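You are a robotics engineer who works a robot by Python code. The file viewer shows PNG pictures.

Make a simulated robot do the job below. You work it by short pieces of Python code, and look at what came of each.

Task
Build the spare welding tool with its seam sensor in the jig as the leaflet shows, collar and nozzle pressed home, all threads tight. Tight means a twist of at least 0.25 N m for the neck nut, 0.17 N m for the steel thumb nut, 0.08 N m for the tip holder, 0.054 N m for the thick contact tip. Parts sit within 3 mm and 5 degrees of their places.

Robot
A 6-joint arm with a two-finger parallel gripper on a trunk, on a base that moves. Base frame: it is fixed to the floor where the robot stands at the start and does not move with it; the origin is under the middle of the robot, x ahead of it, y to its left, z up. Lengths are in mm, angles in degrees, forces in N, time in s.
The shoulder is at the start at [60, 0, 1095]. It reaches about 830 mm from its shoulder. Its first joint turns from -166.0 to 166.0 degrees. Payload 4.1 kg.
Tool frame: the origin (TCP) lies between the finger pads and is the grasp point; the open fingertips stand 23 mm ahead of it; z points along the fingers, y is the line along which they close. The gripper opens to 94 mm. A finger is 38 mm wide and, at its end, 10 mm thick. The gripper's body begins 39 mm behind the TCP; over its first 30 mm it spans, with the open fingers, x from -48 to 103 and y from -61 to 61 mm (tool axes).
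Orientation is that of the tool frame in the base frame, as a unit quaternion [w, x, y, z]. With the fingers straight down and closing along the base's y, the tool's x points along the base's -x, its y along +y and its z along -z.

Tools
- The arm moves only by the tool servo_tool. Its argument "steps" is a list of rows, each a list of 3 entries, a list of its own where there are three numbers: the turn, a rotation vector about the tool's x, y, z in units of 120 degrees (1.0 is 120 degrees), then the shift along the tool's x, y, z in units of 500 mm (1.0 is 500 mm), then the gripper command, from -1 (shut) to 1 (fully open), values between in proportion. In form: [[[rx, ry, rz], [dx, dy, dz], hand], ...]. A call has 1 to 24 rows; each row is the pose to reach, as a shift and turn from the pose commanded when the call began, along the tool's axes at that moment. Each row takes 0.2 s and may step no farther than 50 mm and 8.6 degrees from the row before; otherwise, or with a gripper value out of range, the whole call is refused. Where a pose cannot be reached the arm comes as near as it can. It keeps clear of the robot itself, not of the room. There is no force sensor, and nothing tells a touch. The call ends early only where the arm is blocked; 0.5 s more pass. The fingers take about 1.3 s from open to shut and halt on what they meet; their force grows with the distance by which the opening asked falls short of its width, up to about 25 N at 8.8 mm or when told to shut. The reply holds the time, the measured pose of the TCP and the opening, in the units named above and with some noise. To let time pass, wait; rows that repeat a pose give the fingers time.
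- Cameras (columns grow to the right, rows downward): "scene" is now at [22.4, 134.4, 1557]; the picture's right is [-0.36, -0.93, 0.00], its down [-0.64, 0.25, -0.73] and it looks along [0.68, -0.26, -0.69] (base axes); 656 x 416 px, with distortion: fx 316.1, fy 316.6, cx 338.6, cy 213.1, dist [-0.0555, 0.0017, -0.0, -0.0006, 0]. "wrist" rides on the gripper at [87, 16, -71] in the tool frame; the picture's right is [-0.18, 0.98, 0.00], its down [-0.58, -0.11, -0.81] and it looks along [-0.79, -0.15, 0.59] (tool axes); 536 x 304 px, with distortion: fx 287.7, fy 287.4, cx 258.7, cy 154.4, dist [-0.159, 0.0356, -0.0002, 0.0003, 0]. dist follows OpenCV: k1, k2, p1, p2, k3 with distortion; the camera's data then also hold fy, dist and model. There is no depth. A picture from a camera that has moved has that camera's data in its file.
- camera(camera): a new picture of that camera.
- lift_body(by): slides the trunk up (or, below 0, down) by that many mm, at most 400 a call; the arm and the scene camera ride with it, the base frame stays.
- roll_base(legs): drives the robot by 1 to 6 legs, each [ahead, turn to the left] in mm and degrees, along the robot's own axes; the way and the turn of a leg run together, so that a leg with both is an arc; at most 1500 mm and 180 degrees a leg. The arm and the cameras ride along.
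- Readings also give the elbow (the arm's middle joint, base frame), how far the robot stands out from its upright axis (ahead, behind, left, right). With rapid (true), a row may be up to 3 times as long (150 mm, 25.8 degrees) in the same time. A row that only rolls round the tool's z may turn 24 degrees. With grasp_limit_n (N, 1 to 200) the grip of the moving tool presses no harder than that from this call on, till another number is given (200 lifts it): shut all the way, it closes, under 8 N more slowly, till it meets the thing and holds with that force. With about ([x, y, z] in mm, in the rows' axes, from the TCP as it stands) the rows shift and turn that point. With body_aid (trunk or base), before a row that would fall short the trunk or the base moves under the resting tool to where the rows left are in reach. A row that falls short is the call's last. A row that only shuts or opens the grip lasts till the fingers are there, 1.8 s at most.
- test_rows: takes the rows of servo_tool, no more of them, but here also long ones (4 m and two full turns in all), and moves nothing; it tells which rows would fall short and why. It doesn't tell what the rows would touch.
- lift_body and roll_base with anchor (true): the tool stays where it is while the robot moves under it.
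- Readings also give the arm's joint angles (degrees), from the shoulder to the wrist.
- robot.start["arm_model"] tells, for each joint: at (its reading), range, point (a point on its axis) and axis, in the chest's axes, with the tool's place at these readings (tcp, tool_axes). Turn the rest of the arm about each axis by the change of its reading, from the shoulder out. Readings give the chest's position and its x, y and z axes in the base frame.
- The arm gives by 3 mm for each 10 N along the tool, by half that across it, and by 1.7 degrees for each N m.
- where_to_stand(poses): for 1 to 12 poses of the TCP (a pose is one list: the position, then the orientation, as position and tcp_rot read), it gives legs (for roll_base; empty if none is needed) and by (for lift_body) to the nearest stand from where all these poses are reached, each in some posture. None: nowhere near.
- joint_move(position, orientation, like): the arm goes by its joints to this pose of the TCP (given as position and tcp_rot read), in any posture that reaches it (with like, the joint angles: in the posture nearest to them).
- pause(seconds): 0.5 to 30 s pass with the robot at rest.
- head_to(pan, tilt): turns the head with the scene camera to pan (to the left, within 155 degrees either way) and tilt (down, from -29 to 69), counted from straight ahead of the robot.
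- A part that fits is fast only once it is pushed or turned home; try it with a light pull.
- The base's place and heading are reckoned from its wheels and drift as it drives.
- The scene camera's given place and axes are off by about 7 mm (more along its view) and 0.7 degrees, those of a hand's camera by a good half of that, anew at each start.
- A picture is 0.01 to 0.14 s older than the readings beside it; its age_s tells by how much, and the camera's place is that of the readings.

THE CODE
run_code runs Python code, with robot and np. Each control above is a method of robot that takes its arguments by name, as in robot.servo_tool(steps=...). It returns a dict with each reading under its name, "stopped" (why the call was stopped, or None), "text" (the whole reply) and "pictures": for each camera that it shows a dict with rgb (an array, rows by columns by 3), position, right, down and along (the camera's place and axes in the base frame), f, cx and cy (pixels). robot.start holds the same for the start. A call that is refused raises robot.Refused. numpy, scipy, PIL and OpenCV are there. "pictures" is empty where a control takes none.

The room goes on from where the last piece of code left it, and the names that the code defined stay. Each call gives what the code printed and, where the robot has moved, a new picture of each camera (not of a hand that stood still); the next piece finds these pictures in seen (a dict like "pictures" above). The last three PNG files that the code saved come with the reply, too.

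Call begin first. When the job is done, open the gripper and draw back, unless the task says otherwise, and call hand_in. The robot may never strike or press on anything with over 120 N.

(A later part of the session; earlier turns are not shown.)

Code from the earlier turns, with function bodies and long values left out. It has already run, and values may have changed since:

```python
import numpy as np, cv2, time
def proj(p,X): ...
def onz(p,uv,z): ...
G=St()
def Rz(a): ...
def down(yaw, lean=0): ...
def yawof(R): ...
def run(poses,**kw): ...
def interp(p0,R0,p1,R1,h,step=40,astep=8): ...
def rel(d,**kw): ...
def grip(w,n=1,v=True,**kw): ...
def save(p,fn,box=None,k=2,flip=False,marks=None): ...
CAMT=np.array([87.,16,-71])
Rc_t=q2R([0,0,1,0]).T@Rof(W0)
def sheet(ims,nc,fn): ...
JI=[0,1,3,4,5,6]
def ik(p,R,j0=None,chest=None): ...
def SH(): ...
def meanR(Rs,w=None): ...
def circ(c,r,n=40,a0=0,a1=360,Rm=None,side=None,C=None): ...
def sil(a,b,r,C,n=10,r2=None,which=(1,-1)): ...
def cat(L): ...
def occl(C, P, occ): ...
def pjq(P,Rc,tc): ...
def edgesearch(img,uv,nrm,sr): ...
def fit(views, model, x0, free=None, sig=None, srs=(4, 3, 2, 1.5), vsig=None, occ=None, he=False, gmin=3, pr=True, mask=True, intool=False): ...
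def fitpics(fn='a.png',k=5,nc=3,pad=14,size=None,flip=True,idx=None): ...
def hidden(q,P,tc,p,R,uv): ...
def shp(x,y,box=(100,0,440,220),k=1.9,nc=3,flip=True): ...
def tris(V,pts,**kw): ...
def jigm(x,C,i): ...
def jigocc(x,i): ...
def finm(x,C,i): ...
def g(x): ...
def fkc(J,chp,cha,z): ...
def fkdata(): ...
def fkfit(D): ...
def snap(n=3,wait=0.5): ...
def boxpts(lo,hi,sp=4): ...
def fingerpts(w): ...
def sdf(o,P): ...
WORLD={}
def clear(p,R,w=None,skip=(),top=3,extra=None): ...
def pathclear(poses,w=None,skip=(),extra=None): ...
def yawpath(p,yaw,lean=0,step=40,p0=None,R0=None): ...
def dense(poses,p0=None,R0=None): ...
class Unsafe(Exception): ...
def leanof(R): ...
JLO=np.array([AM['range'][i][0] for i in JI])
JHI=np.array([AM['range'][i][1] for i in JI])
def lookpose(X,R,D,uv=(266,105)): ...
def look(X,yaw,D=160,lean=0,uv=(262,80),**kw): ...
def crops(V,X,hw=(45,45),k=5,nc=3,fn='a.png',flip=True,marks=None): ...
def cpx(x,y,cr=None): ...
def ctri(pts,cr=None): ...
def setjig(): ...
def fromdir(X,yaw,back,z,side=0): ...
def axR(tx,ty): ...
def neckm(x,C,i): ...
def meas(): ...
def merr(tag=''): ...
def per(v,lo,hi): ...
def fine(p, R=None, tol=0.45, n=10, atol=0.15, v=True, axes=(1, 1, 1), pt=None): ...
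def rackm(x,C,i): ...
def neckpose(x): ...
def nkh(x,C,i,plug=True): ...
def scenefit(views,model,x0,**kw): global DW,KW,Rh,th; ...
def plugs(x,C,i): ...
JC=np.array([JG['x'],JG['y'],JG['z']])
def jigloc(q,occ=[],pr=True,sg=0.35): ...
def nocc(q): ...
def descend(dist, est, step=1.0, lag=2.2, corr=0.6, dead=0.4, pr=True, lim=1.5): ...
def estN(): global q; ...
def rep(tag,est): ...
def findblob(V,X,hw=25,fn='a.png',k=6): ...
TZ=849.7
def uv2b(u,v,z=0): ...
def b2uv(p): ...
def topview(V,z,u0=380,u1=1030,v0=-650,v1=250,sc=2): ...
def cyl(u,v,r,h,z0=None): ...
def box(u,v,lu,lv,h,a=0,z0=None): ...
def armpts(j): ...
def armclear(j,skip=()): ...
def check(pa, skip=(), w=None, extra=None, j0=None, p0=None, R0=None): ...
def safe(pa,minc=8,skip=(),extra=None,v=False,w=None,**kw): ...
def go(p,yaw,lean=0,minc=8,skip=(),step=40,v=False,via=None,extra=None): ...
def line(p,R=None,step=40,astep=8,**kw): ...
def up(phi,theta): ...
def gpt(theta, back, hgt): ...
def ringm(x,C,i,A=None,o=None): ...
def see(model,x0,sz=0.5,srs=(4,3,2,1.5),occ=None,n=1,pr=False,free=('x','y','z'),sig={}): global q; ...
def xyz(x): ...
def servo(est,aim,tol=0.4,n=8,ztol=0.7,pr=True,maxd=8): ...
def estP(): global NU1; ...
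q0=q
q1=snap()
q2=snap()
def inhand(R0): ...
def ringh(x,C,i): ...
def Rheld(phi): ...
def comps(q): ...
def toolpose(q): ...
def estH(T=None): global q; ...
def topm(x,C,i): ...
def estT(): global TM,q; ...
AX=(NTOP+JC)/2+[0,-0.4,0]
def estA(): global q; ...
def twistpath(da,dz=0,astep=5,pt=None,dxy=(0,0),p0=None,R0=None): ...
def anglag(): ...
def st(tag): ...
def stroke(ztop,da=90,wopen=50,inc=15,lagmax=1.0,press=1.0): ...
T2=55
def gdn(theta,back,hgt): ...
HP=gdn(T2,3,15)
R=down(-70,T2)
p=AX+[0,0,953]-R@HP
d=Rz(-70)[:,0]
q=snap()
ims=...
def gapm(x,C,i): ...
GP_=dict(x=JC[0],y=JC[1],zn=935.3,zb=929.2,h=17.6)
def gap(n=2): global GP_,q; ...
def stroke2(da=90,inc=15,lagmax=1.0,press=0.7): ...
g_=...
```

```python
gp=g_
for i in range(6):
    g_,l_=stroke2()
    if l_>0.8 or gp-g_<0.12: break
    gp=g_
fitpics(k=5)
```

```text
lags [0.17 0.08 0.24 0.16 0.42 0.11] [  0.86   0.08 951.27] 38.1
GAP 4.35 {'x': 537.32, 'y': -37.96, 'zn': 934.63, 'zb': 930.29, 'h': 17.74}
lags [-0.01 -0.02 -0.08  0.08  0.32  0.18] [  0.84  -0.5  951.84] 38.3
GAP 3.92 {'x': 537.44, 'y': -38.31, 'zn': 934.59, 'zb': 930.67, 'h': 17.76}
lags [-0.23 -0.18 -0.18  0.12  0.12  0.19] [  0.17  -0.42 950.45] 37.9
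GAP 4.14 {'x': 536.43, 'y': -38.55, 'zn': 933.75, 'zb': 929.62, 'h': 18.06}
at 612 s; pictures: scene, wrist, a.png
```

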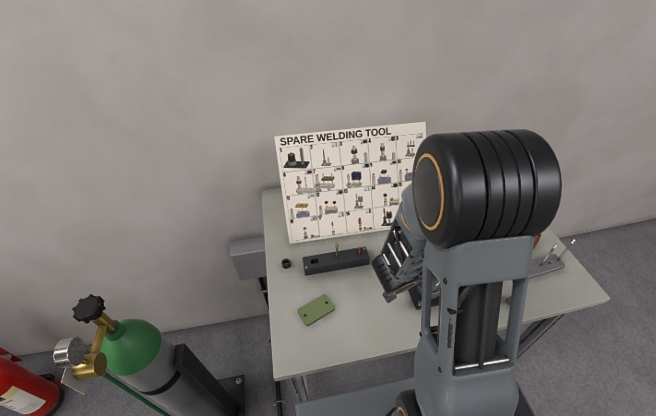

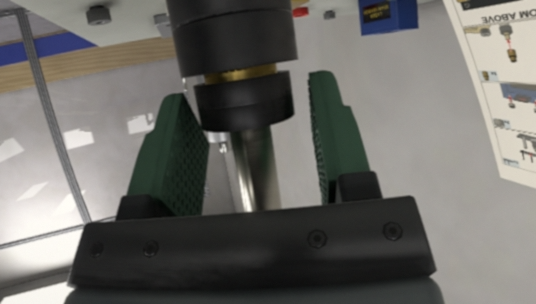

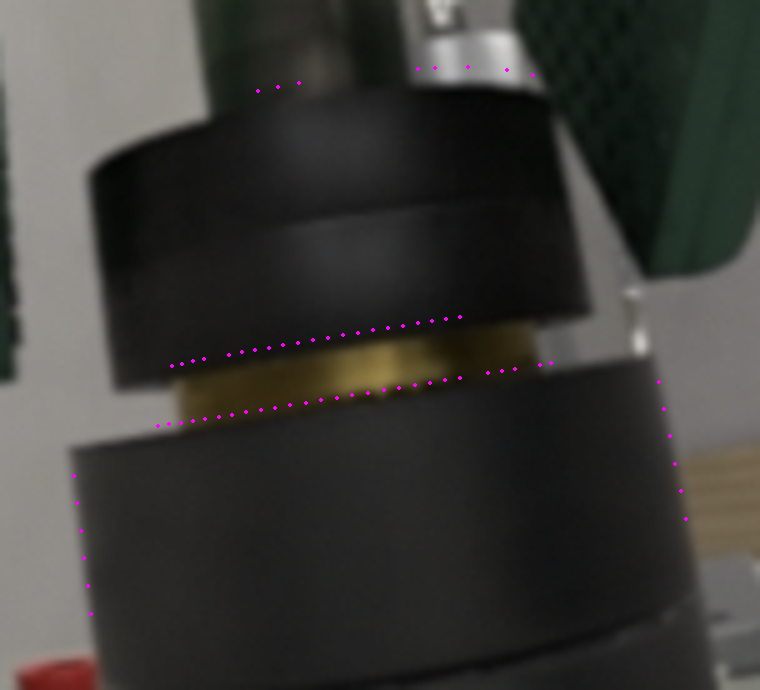

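```python
def gap(n=2,exp=None):
    global GP_,q
    q=snap(n); best=None
    for dz in (-1.2,0,1.2):
        x0=dict(x=JC[0],y=JC[1],zb=930+dz,zn=930+dz+G.gap-0.2,h=17.73)
        x=fit([q],gapm,x0,free=['x','y','zn','zb'],sig=dict(x=.7,y=.7),srs=(3,2,1.5),pr=False,gmin=3); ob=G.fit['obs'][0]; sc=ob[3][ob[0]].sum()
        if best is None or sc>best[0]: best=(sc,x,G.fit)
    _,GP_,G.fit=best; G.gap=GP_['zn']-GP_['zb']; print('GAP %.2f'%G.gap,round(best[0]),{k:round(float(v),2) for k,v in GP_.items()}); return G.gap
G.gap=3.7; gp=gap()
for i in range(6):
    g_,l_=stroke2()
    if l_>0.8 or gp-g_<0.12: break
    gp=g_
fitpics(k=5)
```

```text
GAP 3.63 86 {'x': 536.4, 'y': -38.55, 'zb': 929.17, 'zn': 932.8, 'h': 17.73}
lags [ 0.03 -0.35  0.02  0.01 -0.07  0.16] [  0.24  -0.89 950.21] 38.3
GAP 3.24 85 {'x': 536.78, 'y': -38.1, 'zb': 929.73, 'zn': 932.97, 'h': 17.73}
lags [-0.16  0.06  0.24  0.15  0.46  0.53] [ -0.29  -0.39 950.89] 38.1
GAP 3.02 83 {'x': 537.56, 'y': -37.37, 'zb': 929.87, 'zn': 932.89, 'h': 17.73}
lags [0.27 0.82 0.73 1.2 ] [  0.71   0.19 949.09] 38.2
GAP 2.80 84 {'x': 537.67, 'y': -37.81, 'zb': 931.28, 'zn': 934.09, 'h': 17.73}
at 648 s; pictures: scene, wrist, a.png
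```

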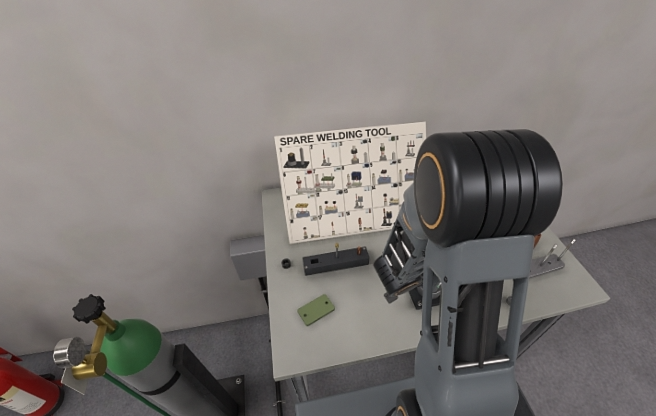

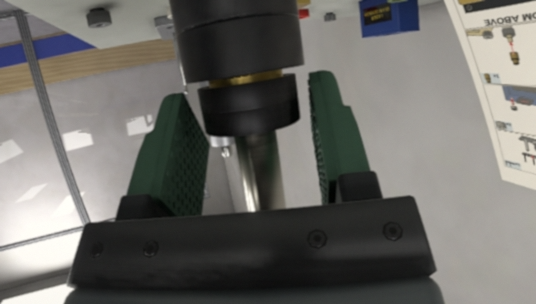

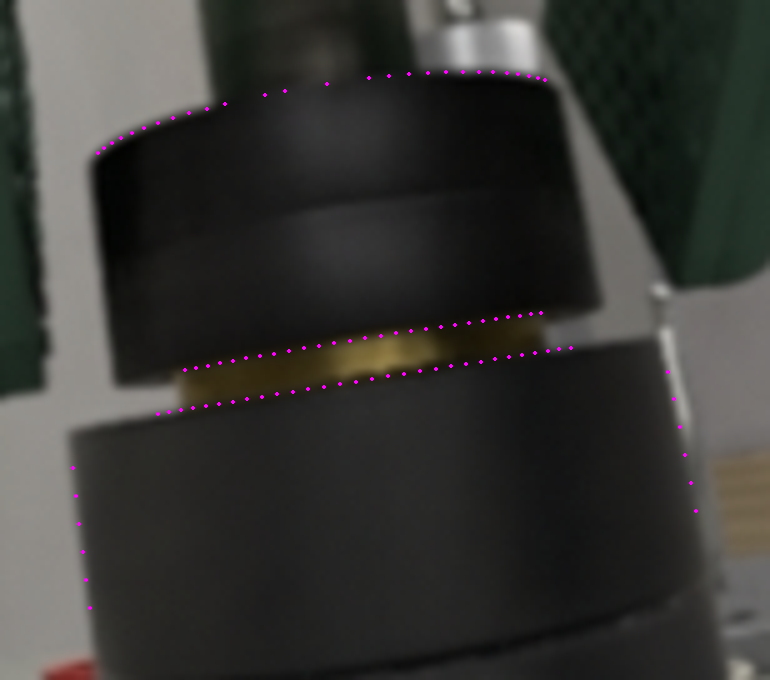

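```python
def yawnow():
    global q
    q=snap(1); return anglag()[2]
servo(estA,[0,0,950.6],tol=0.5,ztol=0.6,pr=False,n=4); a0=yawnow(); grip(44,v=False); grip(0,v=False); print('before',a0,yawnow())
for k in range(3):
    run(twistpath(-4,0,astep=2)); print(k,yawnow(),G.w)
a1=yawnow(); grip(52,v=False); a2=yawnow(); print('loaded',a1,'free',a2,'torque %.2f Nm'%((a1-a2)/1.7)); gap()
```

```text
before 0.018408443853888044 0.11135376773003229
0 0.5949861736768914 38.1
1 0.6739168011366137 38.1
2 0.7527996815652159 38.5
loaded 0.5256687754035811 free -0.10422694598564185 torque 0.37 Nm
GAP 2.78 84 {'x': 537.06, 'y': -38.08, 'zb': 930.87, 'zn': 933.64, 'h': 17.73}
at 658 s; pictures: scene, wrist
```

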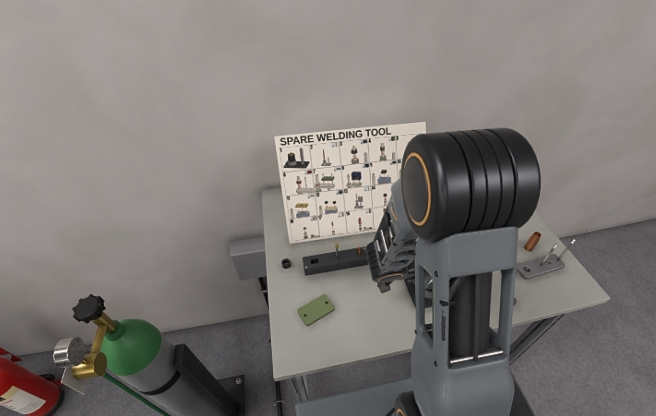

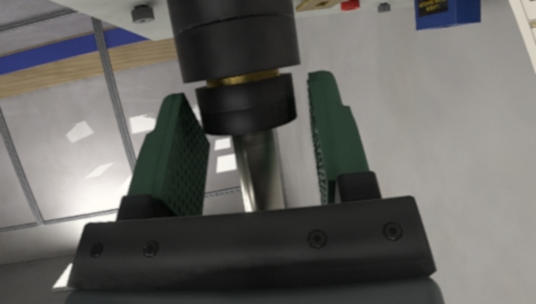

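```python
servo(estA,[0,0,950.6],tol=0.5,ztol=0.6,pr=False,n=4); a0=yawnow(); grip(44,v=False); grip(0,v=False); print('before',a0,yawnow())
for k in range(5):
    run(twistpath(-5,0,astep=2.5)); e=estA(); print(k,anglag(),e,G.w)
    if anglag()[2]>1.4: break
a1=anglag()[2]; grip(52,v=False); a2=yawnow(); print('loaded',a1,'free',a2,'torque %.2f Nm'%((a1-a2)/1.7)); safe(twistpath(25),minc=2,skip=('body','brass','nnut')); gap()
```

```text
before -0.019953991249158365 0.14757756092559043
0 [0.14 0.17 1.05] [ -0.3    1.79 950.36] 39.2
1 [0.37 0.19 0.83] [  0.02   0.58 950.38] 39.6
2 [0.16 0.01 0.54] [  0.51   0.63 950.72] 39.2
3 [0.25 0.15 0.26] [  0.95   0.04 949.59] 39.2
4 [0.07 0.11 0.1 ] [  1.03  -1.13 949.71] 38.3
loaded 0.10232465093237417 free -0.3149171587599435 torque 0.25 Nm
GAP 2.77 83 {'x': 537.22, 'y': -37.82, 'zb': 928.16, 'zn': 930.94, 'h': 17.73}
at 670 s; pictures: scene, wrist
```

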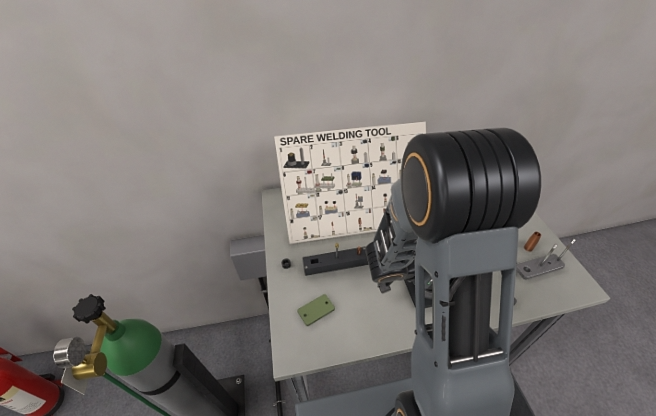

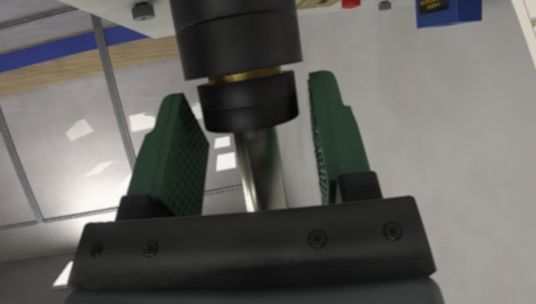

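```python
for j,r in G.hist[-25:]: print(j,r)
comps(q); print(q['P']-q['tp'], q['chest'])
for e in G.log[-400::40]: print(e[0],e[4],e[5][0],e[5][1])
```

```text
[  1.7  26.3 130.2 -72.   59.3 152.1] [-1.82  0.7   2.07]
[  2.7  30.3 122.  -58.7  66.6 150.8] [-1.3  -0.01  1.51]
[  4.9  34.1 114.4 -48.1  73.7 151.4] [-1.81 -0.11  1.69]
[   5.5   19.1  144.9 -108.4   48.   161. ] [-0.98  0.88 -1.29]
[   5.1   18.8  144.9 -107.7   48.   160.6] [-1.27  0.3  -0.93]
[   5.1   18.9  144.6 -107.6   48.   160.4] [-2.28 -0.18 -1.64]
[   5.1   18.8  144.8 -107.7   48.   160.5] [-1.92  0.3  -2.11]
[   5.    18.9  144.8 -107.7   48.   160.5] [-1.58  0.08 -1.58]
[   4.1   19.6  143.2 -102.4   49.   159. ] [-1.83 -0.24 -2.13]
[  3.3  20.6 141.3 -96.9  50.3 157.5] [-0.93 -0.37 -1.76]
[  2.5  21.5 139.6 -91.8  51.6 156.4] [-0.82  0.25 -1.04]
[  2.5  21.5 139.5 -91.6  51.7 156.4] [-1.82  0.52 -1.77]
[  2.6  21.8 139.3 -91.2  51.9 156.5] [-1.41  0.35 -0.87]
[  2.6  21.4 139.3 -90.9  51.9 156. ] [-1.36  0.87 -1.25]
[  2.6  21.7 139.1 -91.   51.9 156.2] [-0.93  0.52 -0.88]
[  2.6  21.5 139.3 -91.1  51.9 156.3] [-2.07 -0.41 -1.8 ]
[  2.6  21.6 139.3 -91.1  51.9 156.3] [-1.89 -0.47 -1.34]
[  2.4  21.8 139.3 -91.4  52.2 156.6] [-1.77 -0.98 -0.86]
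[  1.9  22.6 137.3 -86.1  53.6 155.1] [-1.89  0.72 -1.56]
[  1.8  23.9 134.6 -80.1  55.5 153.6] [-0.78  0.63 -1.21]
[  1.6  25.3 131.9 -74.8  57.9 152.9] [-0.86  0.85 -1.32]
[  1.9  26.6 129.1 -69.6  60.2 151.7] [-1.6   0.07  1.51]
[  2.2  28.1 126.3 -65.1  62.8 151.3] [-0.76 -0.6   1.26]
[  2.1  28.2 126.1 -64.6  63.  151.4] [-1.1   1.06  1.43]
[  2.5  21.7 139.4 -91.2  52.2 156.6] [-1.5   0.73  2.09]
cam-tcp [ 0.31 -0.23 -0.05] fk-tcp [ 1.66 -0.84 -2.12] [ 0.22 -0.01 -0.02] [ 0.08 -0.04  0.05]
[ 0.1  -0.55 -1.81] ([125.1, 28.8, 1093.4], [[0.9738, 0.2276, 0.0], [-0.2276, 0.9738, 0.0], [0.0, 0.0, 1.0]])
341.7 [ 123.6   29.5 1095.4] [0.97 0.23 0.  ] [-0.23  0.97  0.  ]
387.1 [ 123.6   29.4 1095.4] [0.97 0.23 0.  ] [-0.23  0.97  0.  ]
421.7 [ 123.6   29.5 1095.4] [0.97 0.23 0.  ] [-0.23  0.97  0.  ]
442.8 [ 123.6   29.5 1095.4] [0.97 0.23 0.  ] [-0.23  0.97  0.  ]
464.3 [ 123.7   29.4 1095.4] [ 0.97  0.23 -0.  ] [-0.23  0.97  0.  ]
494.5 [ 124.    27.9 1093.7] [0.97 0.23 0.  ] [-0.23  0.97  0.  ]
537.5 [ 126.    29.4 1095.4] [0.97 0.23 0.  ] [-0.23  0.97  0.  ]
573.3 [ 126.    29.4 1095.4] [0.97 0.23 0.  ] [-0.23  0.97  0.  ]
607.5 [ 124.9   27.4 1094.3] [ 0.97  0.23 -0.  ] [-0.23  0.97  0.  ]
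643.1 [ 125.3   29.4 1094.2] [0.97 0.23 0.  ] [-0.23  0.97 -0.  ]
at 670 s; pictures: none, as the robot has not moved
```

```python
cs=np.unique(np.array([e[4] for e in G.log]).round(0),axis=0); print(len(cs),cs.mean(0),cs.std(0))
G.chest=(np.array([124.9,28.9,1095.0]),np.array(G.last['chest axes'])); G.chest=(cs.mean(0),G.chest[1])
G.T=(np.eye(3),np.zeros(3))
D0=[(d[0],d[1],d[2],d[3],G.chest[0],G.chest[1]) for d in fkdata()]
ZFK=fkfit(D0); G.hist=[]
def toolpose(q):
    Rc=q['rawR']@Rc_t.T; pc=q['rawpos']-Rc@CAMT; pr_=(pc+q['tp'])/2
    if 'chest' not in q: return pr_, meanR([Rc,q['tR']],[3,1])
    if np.abs(np.array(q['chest'][0])-G.chest[0]).max()>5: print('CHEST MOVED',q['chest'][0],G.chest[0]); G.chest=(np.array(q['chest'][0]),np.array(q['chest'][1])); G.hist=[]
    j=q['j'][JI]; pf,Rf=[a[0] for a in fkc(j,*G.chest,ZFK)]; r=pr_-pf
    if G.hist and np.abs(G.hist[-1][1]-r).max()<0.3 and np.abs(G.hist[-1][0]-j).max()<0.25: G.hist[-1]=(j,r)
    else: G.hist.append((j,r))
    Hs=G.hist[-150:]; J=np.array([h_[0] for h_ in Hs])*[1,1,1,.5,.5,.3]; Rr=np.array([h_[1] for h_ in Hs]); K=1.0+0.4**2*np.exp(-((J[:,None]-J[None])**2).sum(-1)/(2*20**2))+0.28**2*np.eye(len(J))
    b=K[-1]@np.linalg.solve(K+0.42**2*np.eye(len(J)),Rr)
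    return pf+b, meanR([Rc,q['tR'],Rf],[3,1,2])
grip(56,v=False); safe(twistpath(-10,1),minc=2,skip=('body','brass','nnut')); d=Rz(yawof(G.cR))[:,0]
line(G.cp-70*d+[0,0,15],step=20,minc=3,v=True); line(G.cp+[0,0,110],v=True)
WORLD['nnut']=('c',JC[0],JC[1],20,932,951)
go(uv2b(500,0,1130),-60,0,v=True); go(uv2b(520,-60,1140),13,0,v=True)
```

```text
32 [ 124.97   29.   1095.12] [1.21 0.79 0.93]
485 [-0.21  0.02  0.13] [0.7  0.67 0.64] [0.06 0.07 0.09]
485 [0.01 0.   0.01] [0.7  0.66 0.64] [0.06 0.07 0.09]
clr (7.7, 'nnut', 0) (107.1, 'neck/arm') p [518.1  32.9 978.7] yaw -74.3 w 56.4 e [ 1.29 -1.84 -2.37] ea [-0.12  0.09 -0.3 ] j [-10.7  21.8 133.7 -67.   61.8 152.1]
clr (44.6, 'neck', 0) (158.0, 'liner/arm') p [ 516.6   32.4 1089.6] yaw -74.1 w 56.4 e [-0.21 -2.34 -1.47] ea [ 0.04  0.23 -0.08] j [-10.4   3.9 131.  -59.1  70.9 131.9]
clr (49.2, 'neck', 0) (192.3, 'neck/arm') p [ 488.2  113.9 1128.4] yaw -60.0 w 56.4 e [ 1.87 -2.23 -1.6 ] ea [ 0.11  0.2  -0.  ] j [  0.   -8.2 122.1   0.2  66.4  73. ]
clr (61.9, 'neck', 19) (195.2, 'neck/arm') p [ 519.9   60.8 1137.4] yaw 13.0 w 56.4 e [ 0.18 -1.61 -2.6 ] ea [-0.25  0.2  -0.03] j [  9.9  -4.5 116.7  -0.1  67.9  -9.8]
at 678 s; pictures: scene, wrist
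```

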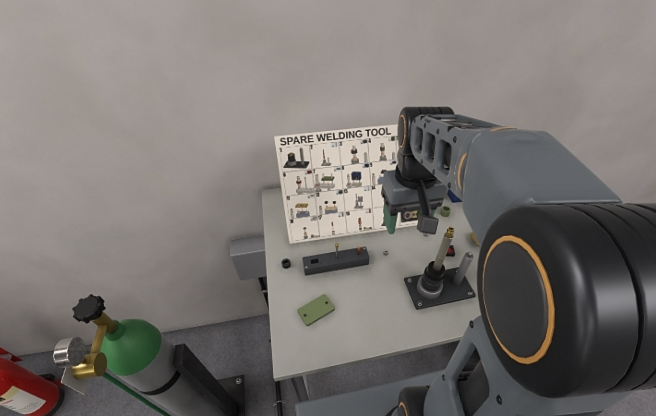

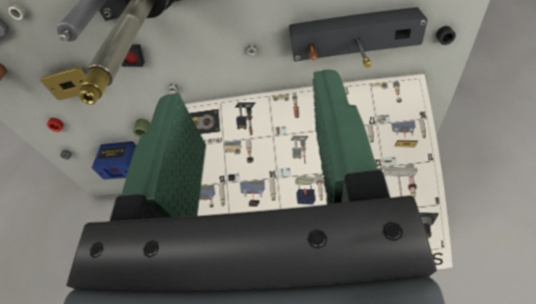

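```python
def options(X,G_,theta=63,w=46,skip=(),phis=range(-90,120,15),mk=up):
    for phi in phis:
        R=mk(phi,theta); p=X-R@G_; o=[]
        b=-np.degrees(np.arctan2(p[1]-SH()[1],p[0]-SH()[0]))+13
        for j5,j7 in [(90,30),(-90,-30)] if mk is up else [(0,0)]:
            j,e=ik(p,R,np.array([b,50,90,j5,60,j7],float))
            if e<1 and (j>JLO).all() and (j<JHI).all(): o.append((j.round(0),armclear(j,skip)))
        if o: print(phi,clear(p,R,w,skip=skip+('table',),top=2),o[0])
GS=gpt(63,5,21)
options(uv2b(757,-325,TZ+24),GS,skip=('sleeve',))
print('red'); options(uv2b(716,-499,TZ+12),gpt(63,4,10),skip=('red',))
```

```text
-90 [(-41.9, 'leaflet'), (18.0, 'sensor')] (array([ 15.,  85.,  33., -66.,  76., -65.]), (-58.0, 'leaflet/arm'))
-75 [(-33.4, 'leaflet'), (21.7, 'sensor')] (array([ 16.,  72.,  59., -79.,  60., -56.]), (-21.0, 'leaflet/arm'))
-60 [(-32.3, 'leaflet'), (16.9, 'sp2')] (array([ 17.,  65.,  73., -96.,  48., -47.]), (0.5, 'neck/arm'))
-45 [(-20.7, 'leaflet'), (15.3, 'sp2')] (array([  21.,   61.,   83., -120.,   39.,  -35.]), (-5.7, 'neck/arm'))
-30 [(-11.9, 'leaflet'), (14.4, 'sp2')] (array([  25.,   59.,   89., -149.,   33.,  -18.]), (-14.8, 'neck/arm'))
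0 [(15.8, 'leaflet'), (21.8, 'gold')] (array([ 35.,  59.,  88., 144.,  34.,  21.]), (8.4, 'neck/arm'))
15 [(6.3, 'gold'), (18.8, 'sensor')] (array([ 39.,  62.,  82., 115.,  40.,  37.]), (23.4, 'neck/arm'))
30 [(5.8, 'gold'), (19.3, 'sensor')] (array([42., 66., 71., 93., 50., 49.]), (35.8, 'neck/arm'))
45 [(5.5, 'gold'), (19.9, 'sensor')] (array([43., 74., 56., 77., 62., 57.]), (35.6, 'neck/arm'))
60 [(12.2, 'gold'), (20.3, 'sensor')] (array([44., 89., 25., 65., 80., 68.]), (15.7, 'pin/arm'))
red
-75 [(11.7, 'gold'), (20.1, 'sensor')] (array([ 32.,  81.,  40., -80.,  49., -70.]), (-41.6, 'neck/arm'))
-60 [(6.9, 'gold'), (31.4, 'sensor')] (array([  35.,   73.,   58., -101.,   34.,  -57.]), (-10.5, 'neck/arm'))
-45 [(-1.6, 'gold'), (45.3, 'sensor')] (array([  39.,   69.,   66., -133.,   24.,  -36.]), (16.0, 'neck/arm'))
-15 [(1.7, 'gold'), (9.2, 'nozzle')] (array([ 47.,  69.,  66., 133.,  24.,  35.]), (30.1, 'nozzle/arm'))
0 [(-4.2, 'studs'), (-3.1, 'nozzle')] (array([ 51.,  73.,  58., 102.,  34.,  56.]), (-6.2, 'studs/arm'))
15 [(-10.3, 'nozzle'), (-6.2, 'studs')] (array([54., 81., 41., 81., 48., 70.]), (-22.9, 'studs/arm'))
at 678 s; pictures: none, as the robot has not moved
```

```python
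grip(94,v=False)
go(uv2b(600,-330,1150),-10,0); go(uv2b(660,-340,965),10,10,v=True); S1=snap()
go(uv2b(600,-400,965),-10,10,v=True); S2=snap()
go(uv2b(560,-380,950),-10,0,v=True); S3=snap()
sheet([save(q,None,k=1.8,flip=True) for q in (S1,S2,S3)],2,'a.png')
p=uv2b(757,-325); SL=dict(x=p[0],y=p[1],z=TZ+24,r=14,h=24,ri=9.8)
SL=fit([S1,S2],ringm,SL,sig=dict(z=1.5),vsig=(0.33,0.04),srs=(6,4,3,2,1.5)); fitpics('b.png',k=7,pad=6)
```

```text
clr (66.9, 'pin', 19) (105.7, 'neck/arm') p [ 718.6 -182.7  963.9] yaw 9.9 w 94.0 e [-2.32 -5.29 -1.1 ] ea [ 0.04  0.22 -0.09] j [ 37.6  46.3  75.5   7.2  50.5 -38.6]
clr (44.0, 'nozzle', 8) (111.0, 'neck/arm') p [ 673.  -251.2  963.6] yaw -10.1 w 94.0 e [-3.5  -1.49 -1.4 ] ea [-0.03  0.09 -0.14] j [ 45.4  43.9  79.8   4.9  47.1 -25.1]
clr (42.9, 'nozzle', 0) (127.5, 'neck/arm') p [ 633.2 -243.   949.9] yaw -10.0 w 94.0 e [ 0.26 -3.46 -0.1 ] ea [-0.22  0.13  0.02] j [ 45.5  43.1  83.7  -0.2  53.3 -22.3]
x=813.74(1.90) y=-139.41(0.54) z=874.17(1.24) r=9.65(0.18) h=25.94(0.39) ri=8.78(0.23) | n 134 med 0.11
view corr [[-0.    0.1   0.02  0.   -0.    0.  ]
 [ 0.   -0.1  -0.04 -0.    0.   -0.  ]]
at 686 s; pictures: scene, wrist, a.png, b.png
```

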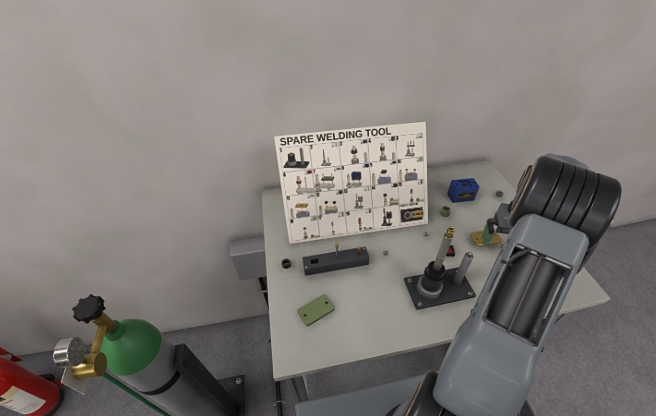

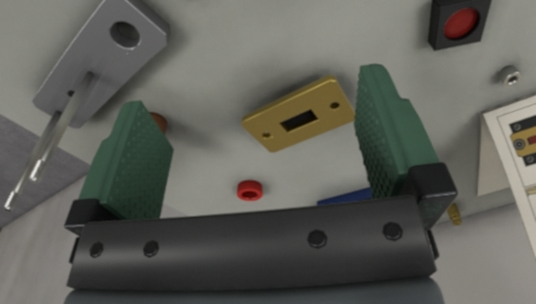

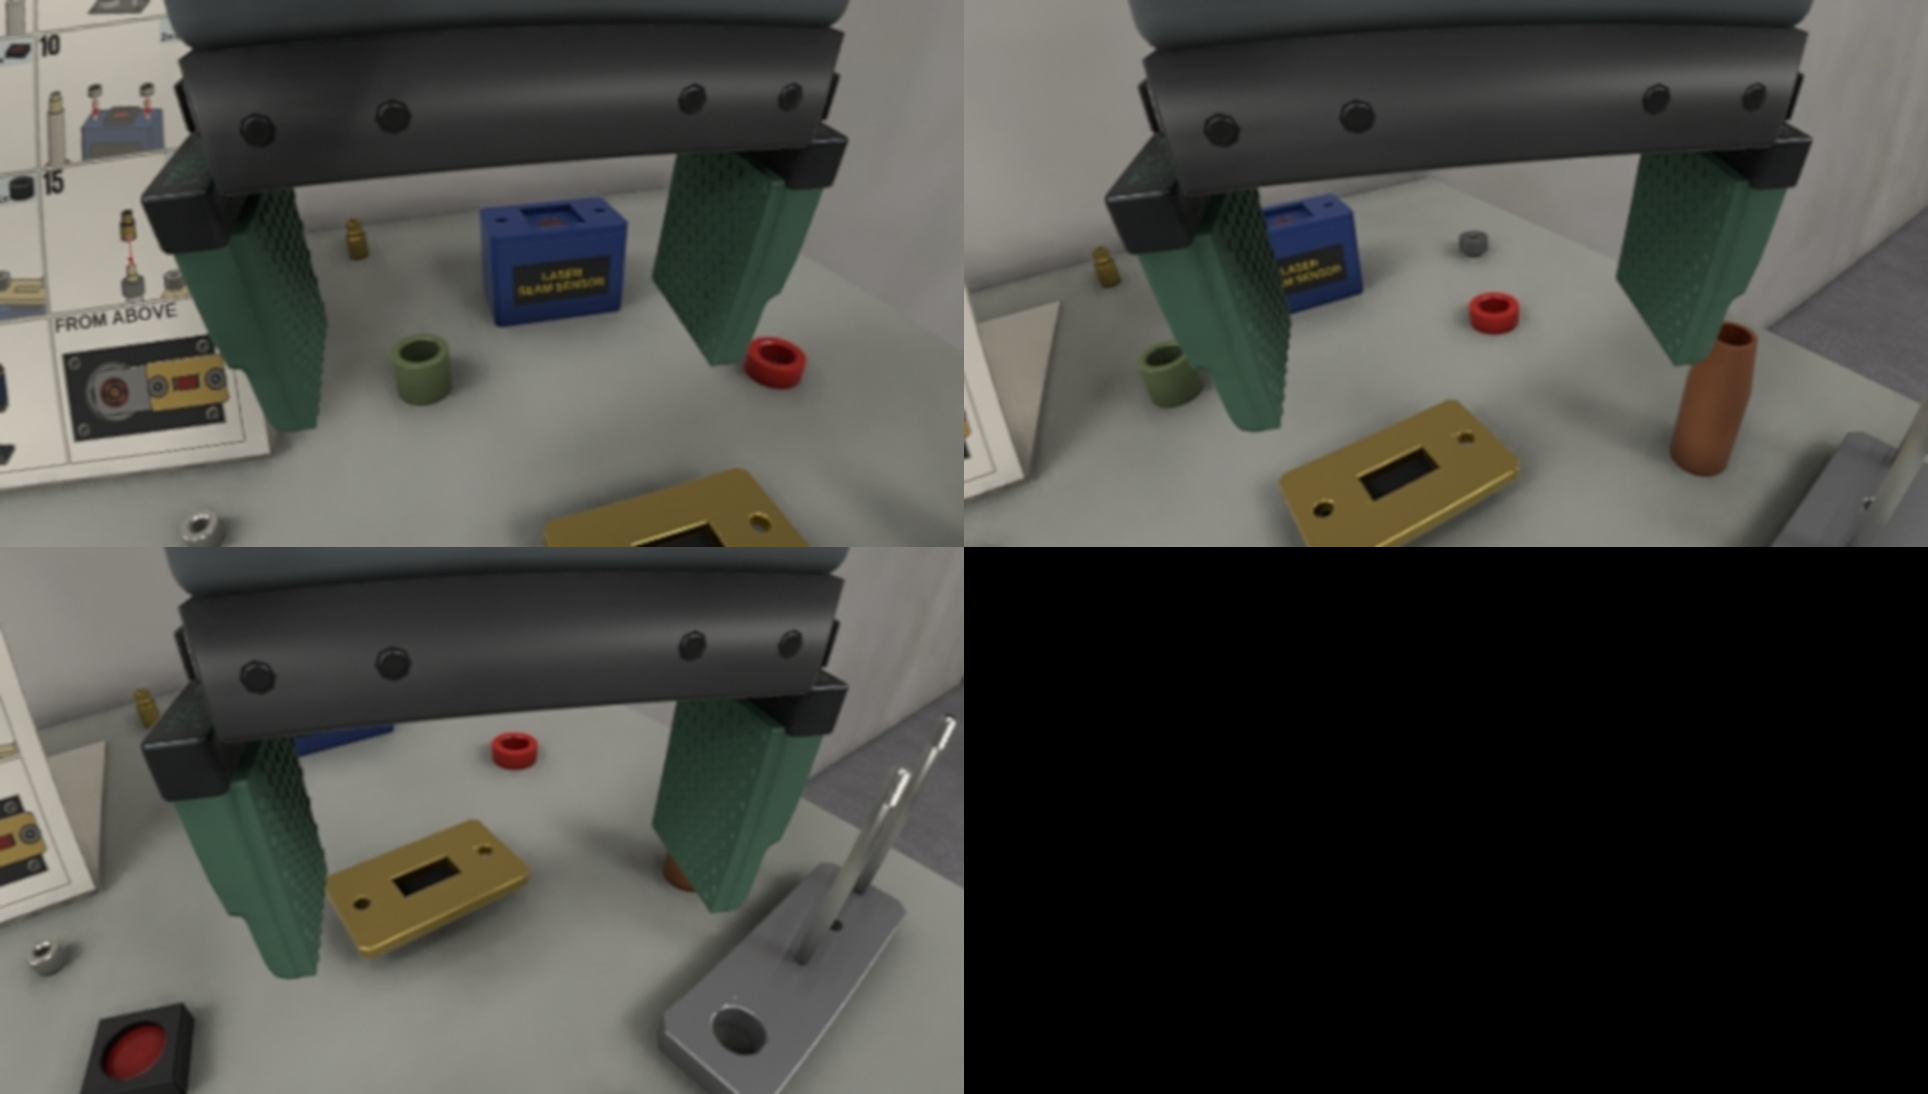

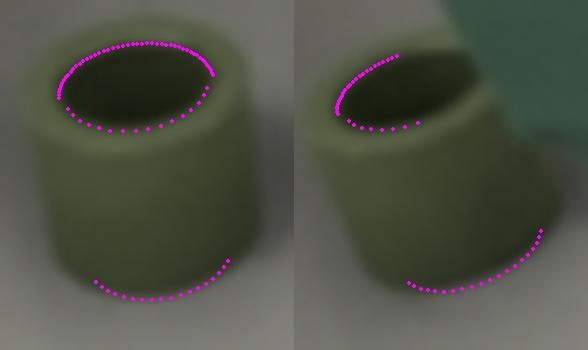

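```python
kw=dict(box=(0,0,536,304),k=1.8,nc=2); V=[S1,S2,S3]
def T_(n,pts):
    X,e=tris(V,pts,**kw); print(n,X,'uv',b2uv(X),e); return X
T_('gold holeR',[(760,522),(1466,437),(485,849)]);T_('gold holeL',[(1323,509),(362,903)])
T_('holder top',[(354,222),(1101,251),(143,692)]); T_('holder bot',[(357,253),(1108,281)])
T_('red top',[(777,352),(1494,303),(515,742)]); T_('sleeve top',[(421,350),(1166,355)]); T_('sp2',[(201,524),(43,951)])
T_('sensor TR',[(625,219),(1354,211)])
for n,i,xy in [('wedge',1,(1059,302)),('wedge',2,(106,743)),('nozzle base',1,(1701,457)),('tn2',1,(1473,248)),('holder',0,(357,254))]:
    _,uv=shp(*xy,**kw); print(n,b2uv(onz(V[i],uv,TZ)))
SL=dict(x=813.7,y=-139.4,z=TZ+24.5,r=14,h=24.5,ri=9.6)
SL=fit([S1,S2],ringm,SL,sig=dict(z=1,r=.5),vsig=(0.33,0.04),srs=(2,1.5)); fitpics('b.png',k=7,pad=6)
```

```text
gold holeR [ 714.82 -263.58  868.28] uv [ 634.06 -422.39  868.28] [0.17, 0.51, 0.68]
gold holeL [ 695.22 -205.28  873.93] uv [ 628.53 -361.13  873.93] [0.41, 0.41]
holder top [976.96 -70.17 877.58] uv [ 933.94 -295.16  877.58] [0.79, 1.0, 1.05]
holder bot [969.37 -69.97 855.19] uv [ 926.61 -293.19  855.19] [0.5, 0.5]
red top [ 815.61 -319.84  861.38] uv [ 719.02 -500.52  861.38] [0.02, 0.57, 0.57]
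sleeve top [ 815.15 -140.14  873.42] uv [ 760.31 -325.64  873.42] [0.35, 0.35]
sp2 [726.65 -65.11 859.33] uv [ 691.65 -232.1   859.33] [0.05, 0.05]
sensor TR [ 901.08 -256.19  901.55] uv [ 816.94 -458.47  901.55] [0.76, 0.76]
wedge [ 925.46 -255.26  849.7 ]
wedge [ 923.29 -257.34  849.7 ]
nozzle base [ 578.45 -504.09  849.7 ]
tn2 [ 811.55 -549.39  849.7 ]
holder [ 938.13 -292.65  849.7 ]
x=814.91(1.43) y=-139.24(0.44) z=874.22(0.89) r=13.86(0.17) h=23.28(0.38) ri=9.70(0.21) | n 124 med 0.06
view corr [[-0.08  0.12 -0.09  0.    0.01  0.  ]
 [ 0.08 -0.12  0.08 -0.   -0.01 -0.01]]
at 686 s; pictures: b.png
```

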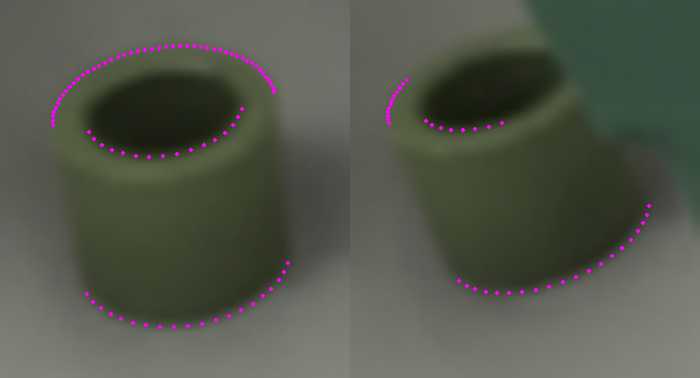

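```python
WORLD.update(gold=box(632,-393,54,86,24),holder2=cyl(935,-293,12,30),wedge=box(845,-45,170,428,60),sensor=box(822,-415,52,86,54,-3),red=cyl(719,-500.5,16,13),tn2=cyl(810,-549,13,16),sleeve=('c',SL['x'],SL['y'],14.5,TZ,TZ+24))
GS=gpt(63,5,16); SP=np.array([815.0,-139.7,TZ+24])
options(SP,GS,w=44,skip=('sleeve',),phis=[-5,0,5,10,15])
grip(44,v=False)
go(uv2b(560,-380,1150),-10,0); 
pa=yawpath(uv2b(600,-330,1170),-175,0); print(check(pa)); safe(pa,v=True)
R=up(4,63); p=SP-R@GS
pa=yawpath(p+[0,0,260],184,-63); print(check(pa)); safe(pa,v=True)
line(p+[0,0,45],R,v=True)
SL.update(x=SP[0],y=SP[1],z=SP[2],h=24,r=13.9,ri=9.6)
x=see(ringm,SL,sz=0.5,pr=True,srs=(3,2,1.5)); fitpics(k=7); save(q,'b.png',k=2.5)
```

```text
-5 [(10.1, 'leaflet'), (15.8, 'wedge')] (array([ 33.,  58.,  89., 155.,  32.,  15.]), (4.6, 'neck/arm'))
0 [(15.5, 'leaflet'), (20.9, 'wedge')] (array([ 34.,  58.,  88., 144.,  33.,  22.]), (10.4, 'neck/arm'))
5 [(19.7, 'gold'), (21.1, 'leaflet')] (array([ 36.,  59.,  86., 133.,  35.,  28.]), (14.9, 'neck/arm'))
10 [(11.7, 'gold'), (21.2, 'sensor')] (array([ 37.,  60.,  84., 124.,  37.,  33.]), (19.6, 'neck/arm'))
15 [(5.7, 'gold'), (20.3, 'sensor')] (array([ 39.,  61.,  82., 115.,  39.,  38.]), (24.4, 'neck/arm'))
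((154.5, 'neck', 41), (215.2, 'neck/arm'), array([ 38.31,  30.03,  65.84,  -0.01,  84.11, 149.84]), np.float64(22.2), np.float64(8.3))
clr (154.5, 'neck', 41) (215.2, 'neck/arm') p [ 659.5 -182.1 1167.3] yaw -175.1 w 43.7 e [-0.74 -0.48 -2.7 ] ea [ 0.1   0.35 -0.07] j [ 38.5  30.5  66.   -0.1  83.9 149.8]
((98.5, 'leaflet', 15), (142.1, 'neck/arm'), array([35.62, 30.34, 86.4 , 83.35, 23.57, 84.51]), np.float64(22.8), np.float64(24.8))
clr (98.5, 'leaflet', 15) (142.1, 'neck/arm') p [ 810.4 -141.8 1141.5] yaw -176.1 w 43.7 e [ 1.9  -1.65 -3.39] ea [-0.09  0.42 -0.15] j [35.6 30.8 86.3 83.3 23.3 84.4]
clr (28.9, 'wedge', 17) (32.0, 'neck/arm') p [ 810.2 -142.   924.5] yaw -176.0 w 43.7 e [ 1.7  -1.85 -5.39] ea [-0.05  0.42  0.01] j [ 35.8  53.9  88.2 131.   31.6  31.5]
x=815.51(0.08) y=-138.98(0.09) z=874.04(0.37) | n 84 med 0.10
at 697 s; pictures: scene, wrist, a.png, b.png
```

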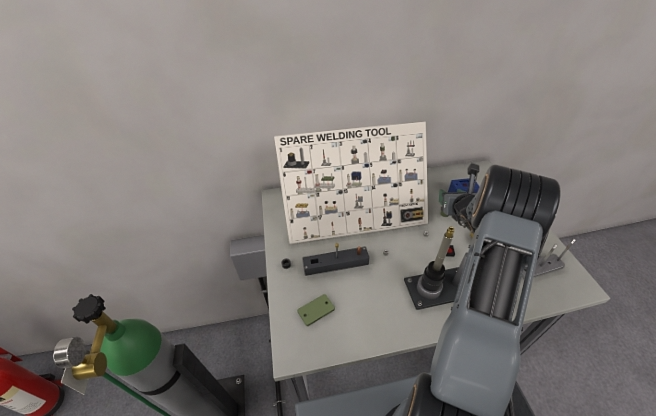

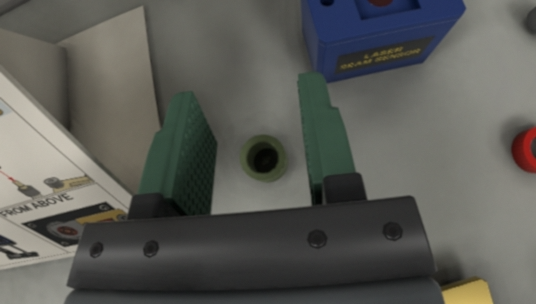

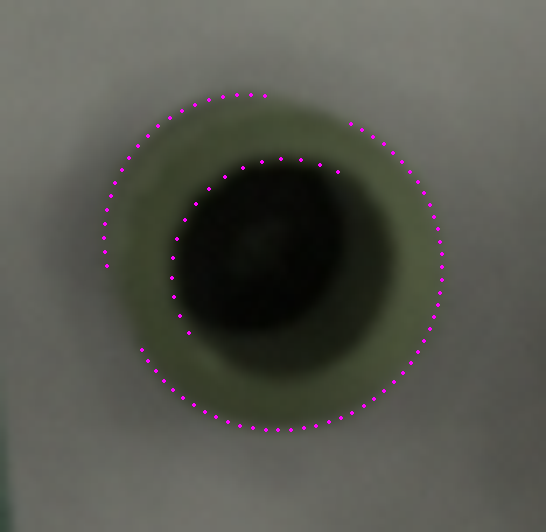

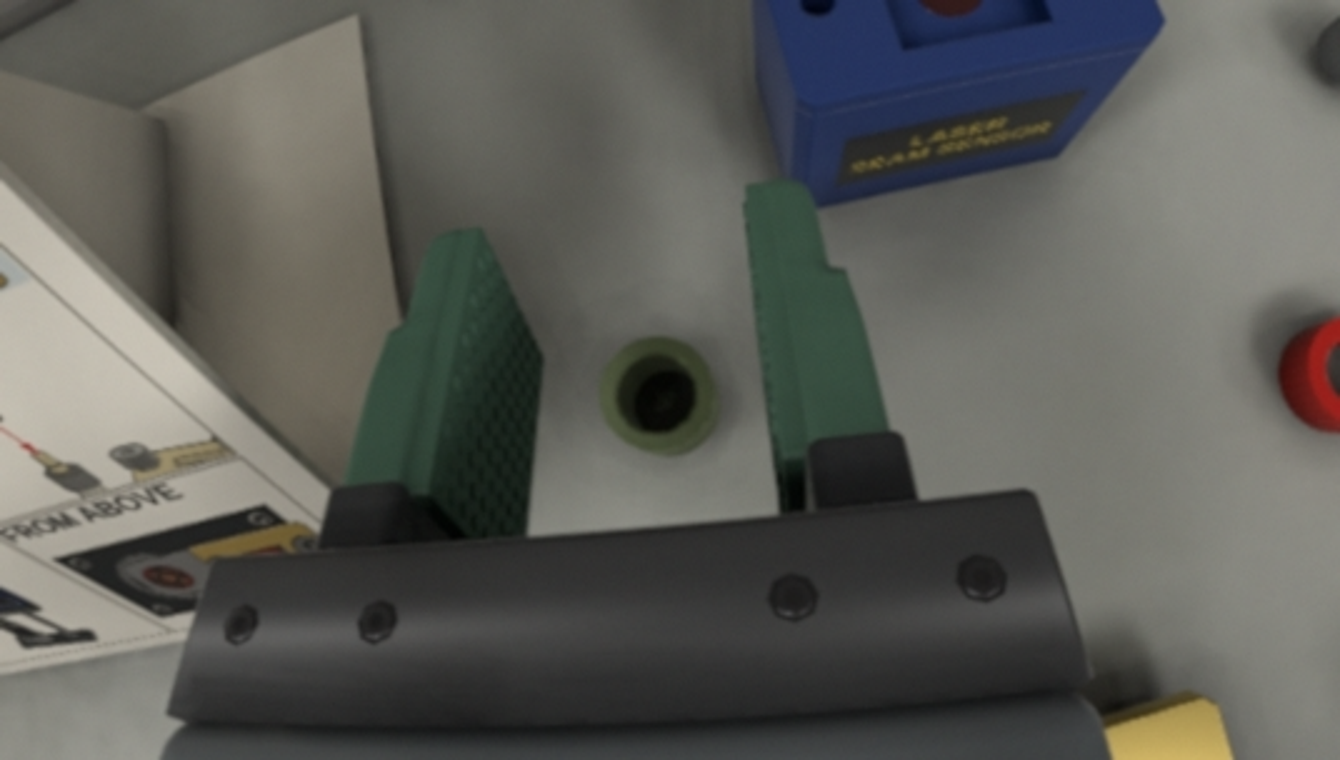

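```python
def pickring(RG,Gp,name,wpre,stages=(20,6),model=None,sz=0.5,free=('x','y','z'),srs=(3,2,1.5),lift=25,occ=None,tol=0.5,lim=None):
    global q0,q1,q2
    model=model or ringm; st_={'x':RG}
    def est():
        x0=dict(st_['x']); x0['z']=RG['z']; x=see(model,x0,sz=sz,srs=srs,free=free,occ=occ); st_['x']=x; return q['P']+q['Rt']@Gp-xyz(x)
    for hgt in stages:
        e=est(); line(G.cp-e+[0,0,hgt],step=8,minc=1.5,skip=(name,)); servo(est,[0,0,hgt],tol=0.8,ztol=1.5,pr=False,n=3)
    e=est(); rel(-e+[0,0,1.5],step=3,v=False); e=servo(est,[0,0,0.2],tol=tol,ztol=0.7,pr=False,maxd=4); print('at',e,xyz(st_['x'])); q0=q
    grip(wpre,v=False); grip(0,**({} if lim is None else dict(grasp_limit_n=lim))); q1=snap(); G.AH=q1['Rt'].T
    if lift: rel([0,0,lift],step=6,v=False); q2=snap()
    WORLD.pop(name,None); return st_['x']
def heldring(RG,Gp,qs,model=None,srs=(3,2,1.5),sz=0.5,**kw):
    x0=dict(RG); x0.update(x=0,y=0,z=0,tx=0,ty=0); x0.update(kw); model=model or ringm
    x=fit(qs,lambda x,C,i:model(x,C,i,A=G.AH@axR(x['tx'],x['ty']),o=Gp+G.AH@xyz(x)),x0,free=['x','y','z'],sig=dict(z=sz),intool=True,srs=srs)
    return Gp+G.AH@xyz(x),G.AH[:,2].copy()
SL.update(x=x['x'],y=x['y'])
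pickring(SL,GS,'sleeve',32)
HP,HA=heldring(SL,GS,[q2]); fitpics(k=7,flip=False); sheet([save(qq,None,(210,100,310,200),k=6) for qq in (q0,q1,q2)],3,'b.png')
```

```text
at [-0.32 -0.17 -0.16] [ 815.24 -139.41  873.79]
grip p [ 808.8 -140.2  884.9] yaw -176.0 w 26.9 e [-0.5  -2.59 -3.03] ea [-0.05  0.42  0.01] j [ 35.5  59.1  86.5 135.3  33.9  26.5]
x=0.36(0.07) y=-0.14(0.08) z=-0.18(0.28) | n 58 med 0.07
at 710 s; pictures: scene, wrist, a.png, b.png
```

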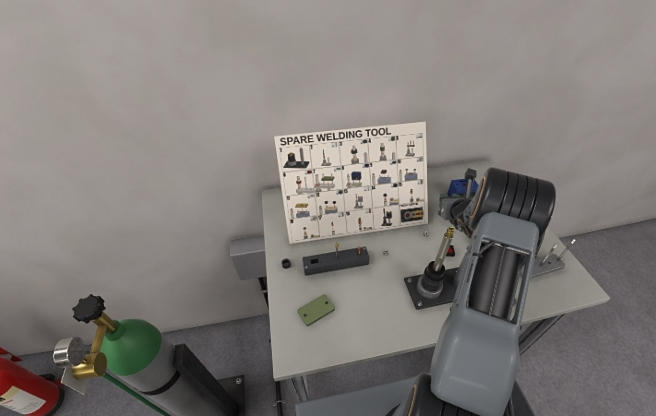

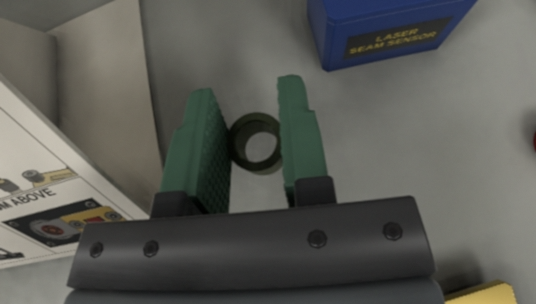

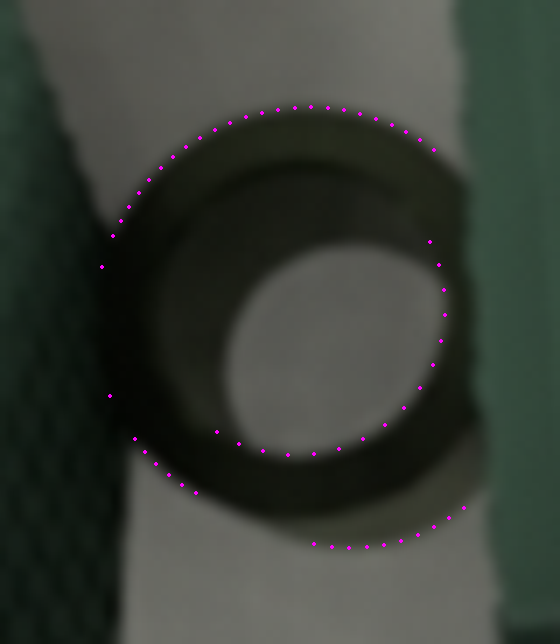

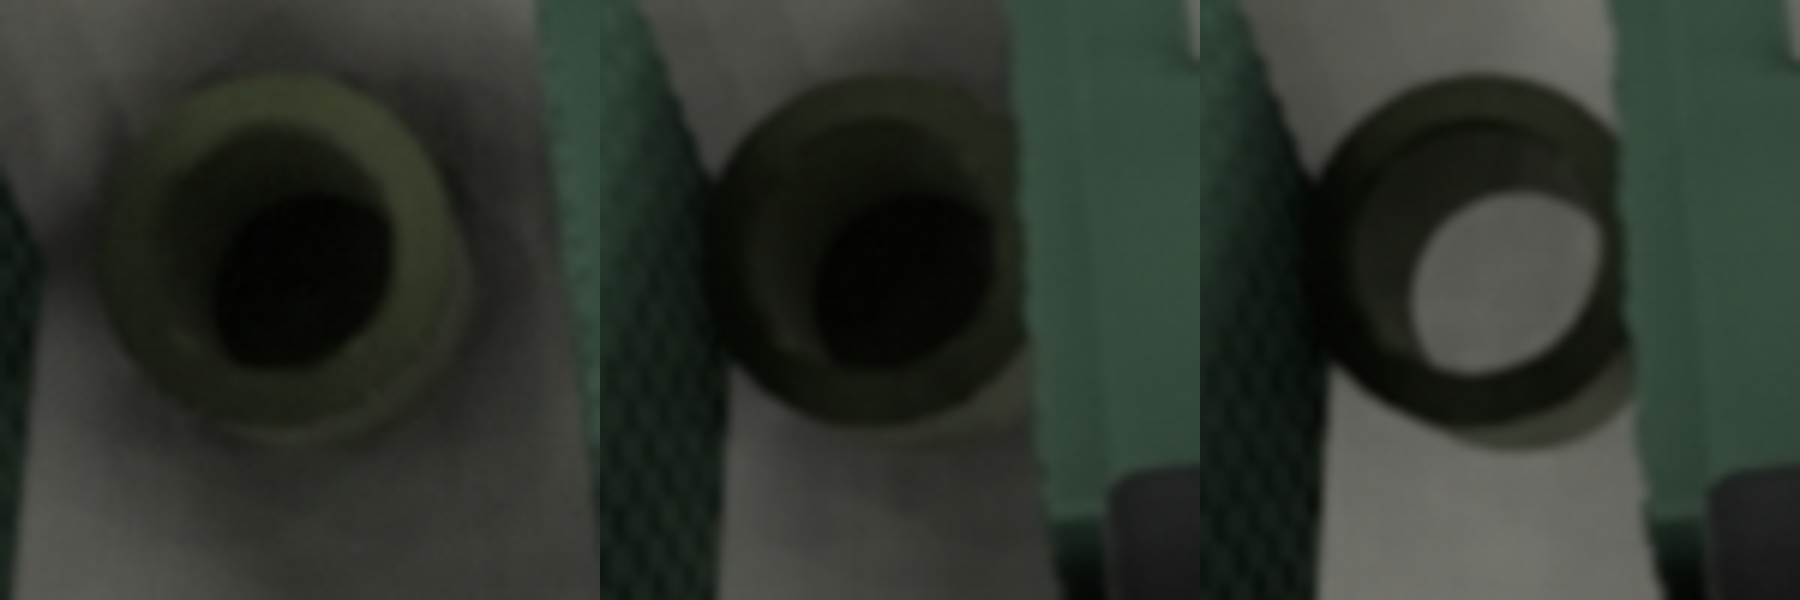

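```python
NTOP=np.array([JC[0]-0.1,JC[1]+0.3,1085.8])
line(G.cp+[0,0,240],v=True)
for phi in (25,30,35,40):
    R=Rheld(phi); pa=interp(G.cp,G.cR,NTOP+[0,0,55]-R@HP,R,G.hand); pa+=interp(pa[-1][0],R,NTOP+[0,0,-111]-R@HP,R,G.hand); print(phi,check(pa))
```

```text
clr (34.8, 'wedge', 0) (31.5, 'neck/arm') p [ 807.3 -140.2 1152.5] yaw -176.1 w 26.9 e [-2.   -2.59 -0.43] ea [-0.1   0.58 -0.15] j [35.6 29.7 86.2 80.3 23.5 87.6]
25 ((3.7, 'neck', 38), (102.6, 'neck/arm'), array([ 49.2 ,  16.88, 147.05, 110.22,  55.8 ,  16.87]), np.float64(-0.3), np.float64(6.5))
30 ((3.7, 'neck', 38), (102.5, 'neck/arm'), array([ 50.58,  18.12, 144.59, 103.  ,  57.2 ,  18.9 ]), np.float64(2.2), np.float64(6.0))
35 ((3.7, 'neck', 39), (102.5, 'neck/arm'), array([ 51.59,  19.44, 141.99,  96.29,  58.81,  20.75]), np.float64(4.8), np.float64(5.5))
40 ((3.7, 'neck', 39), (102.5, 'neck/arm'), array([ 52.27,  20.81, 139.28,  90.09,  60.6 ,  22.42]), np.float64(7.5), np.float64(5.1))
at 712 s; pictures: scene, wrist
```

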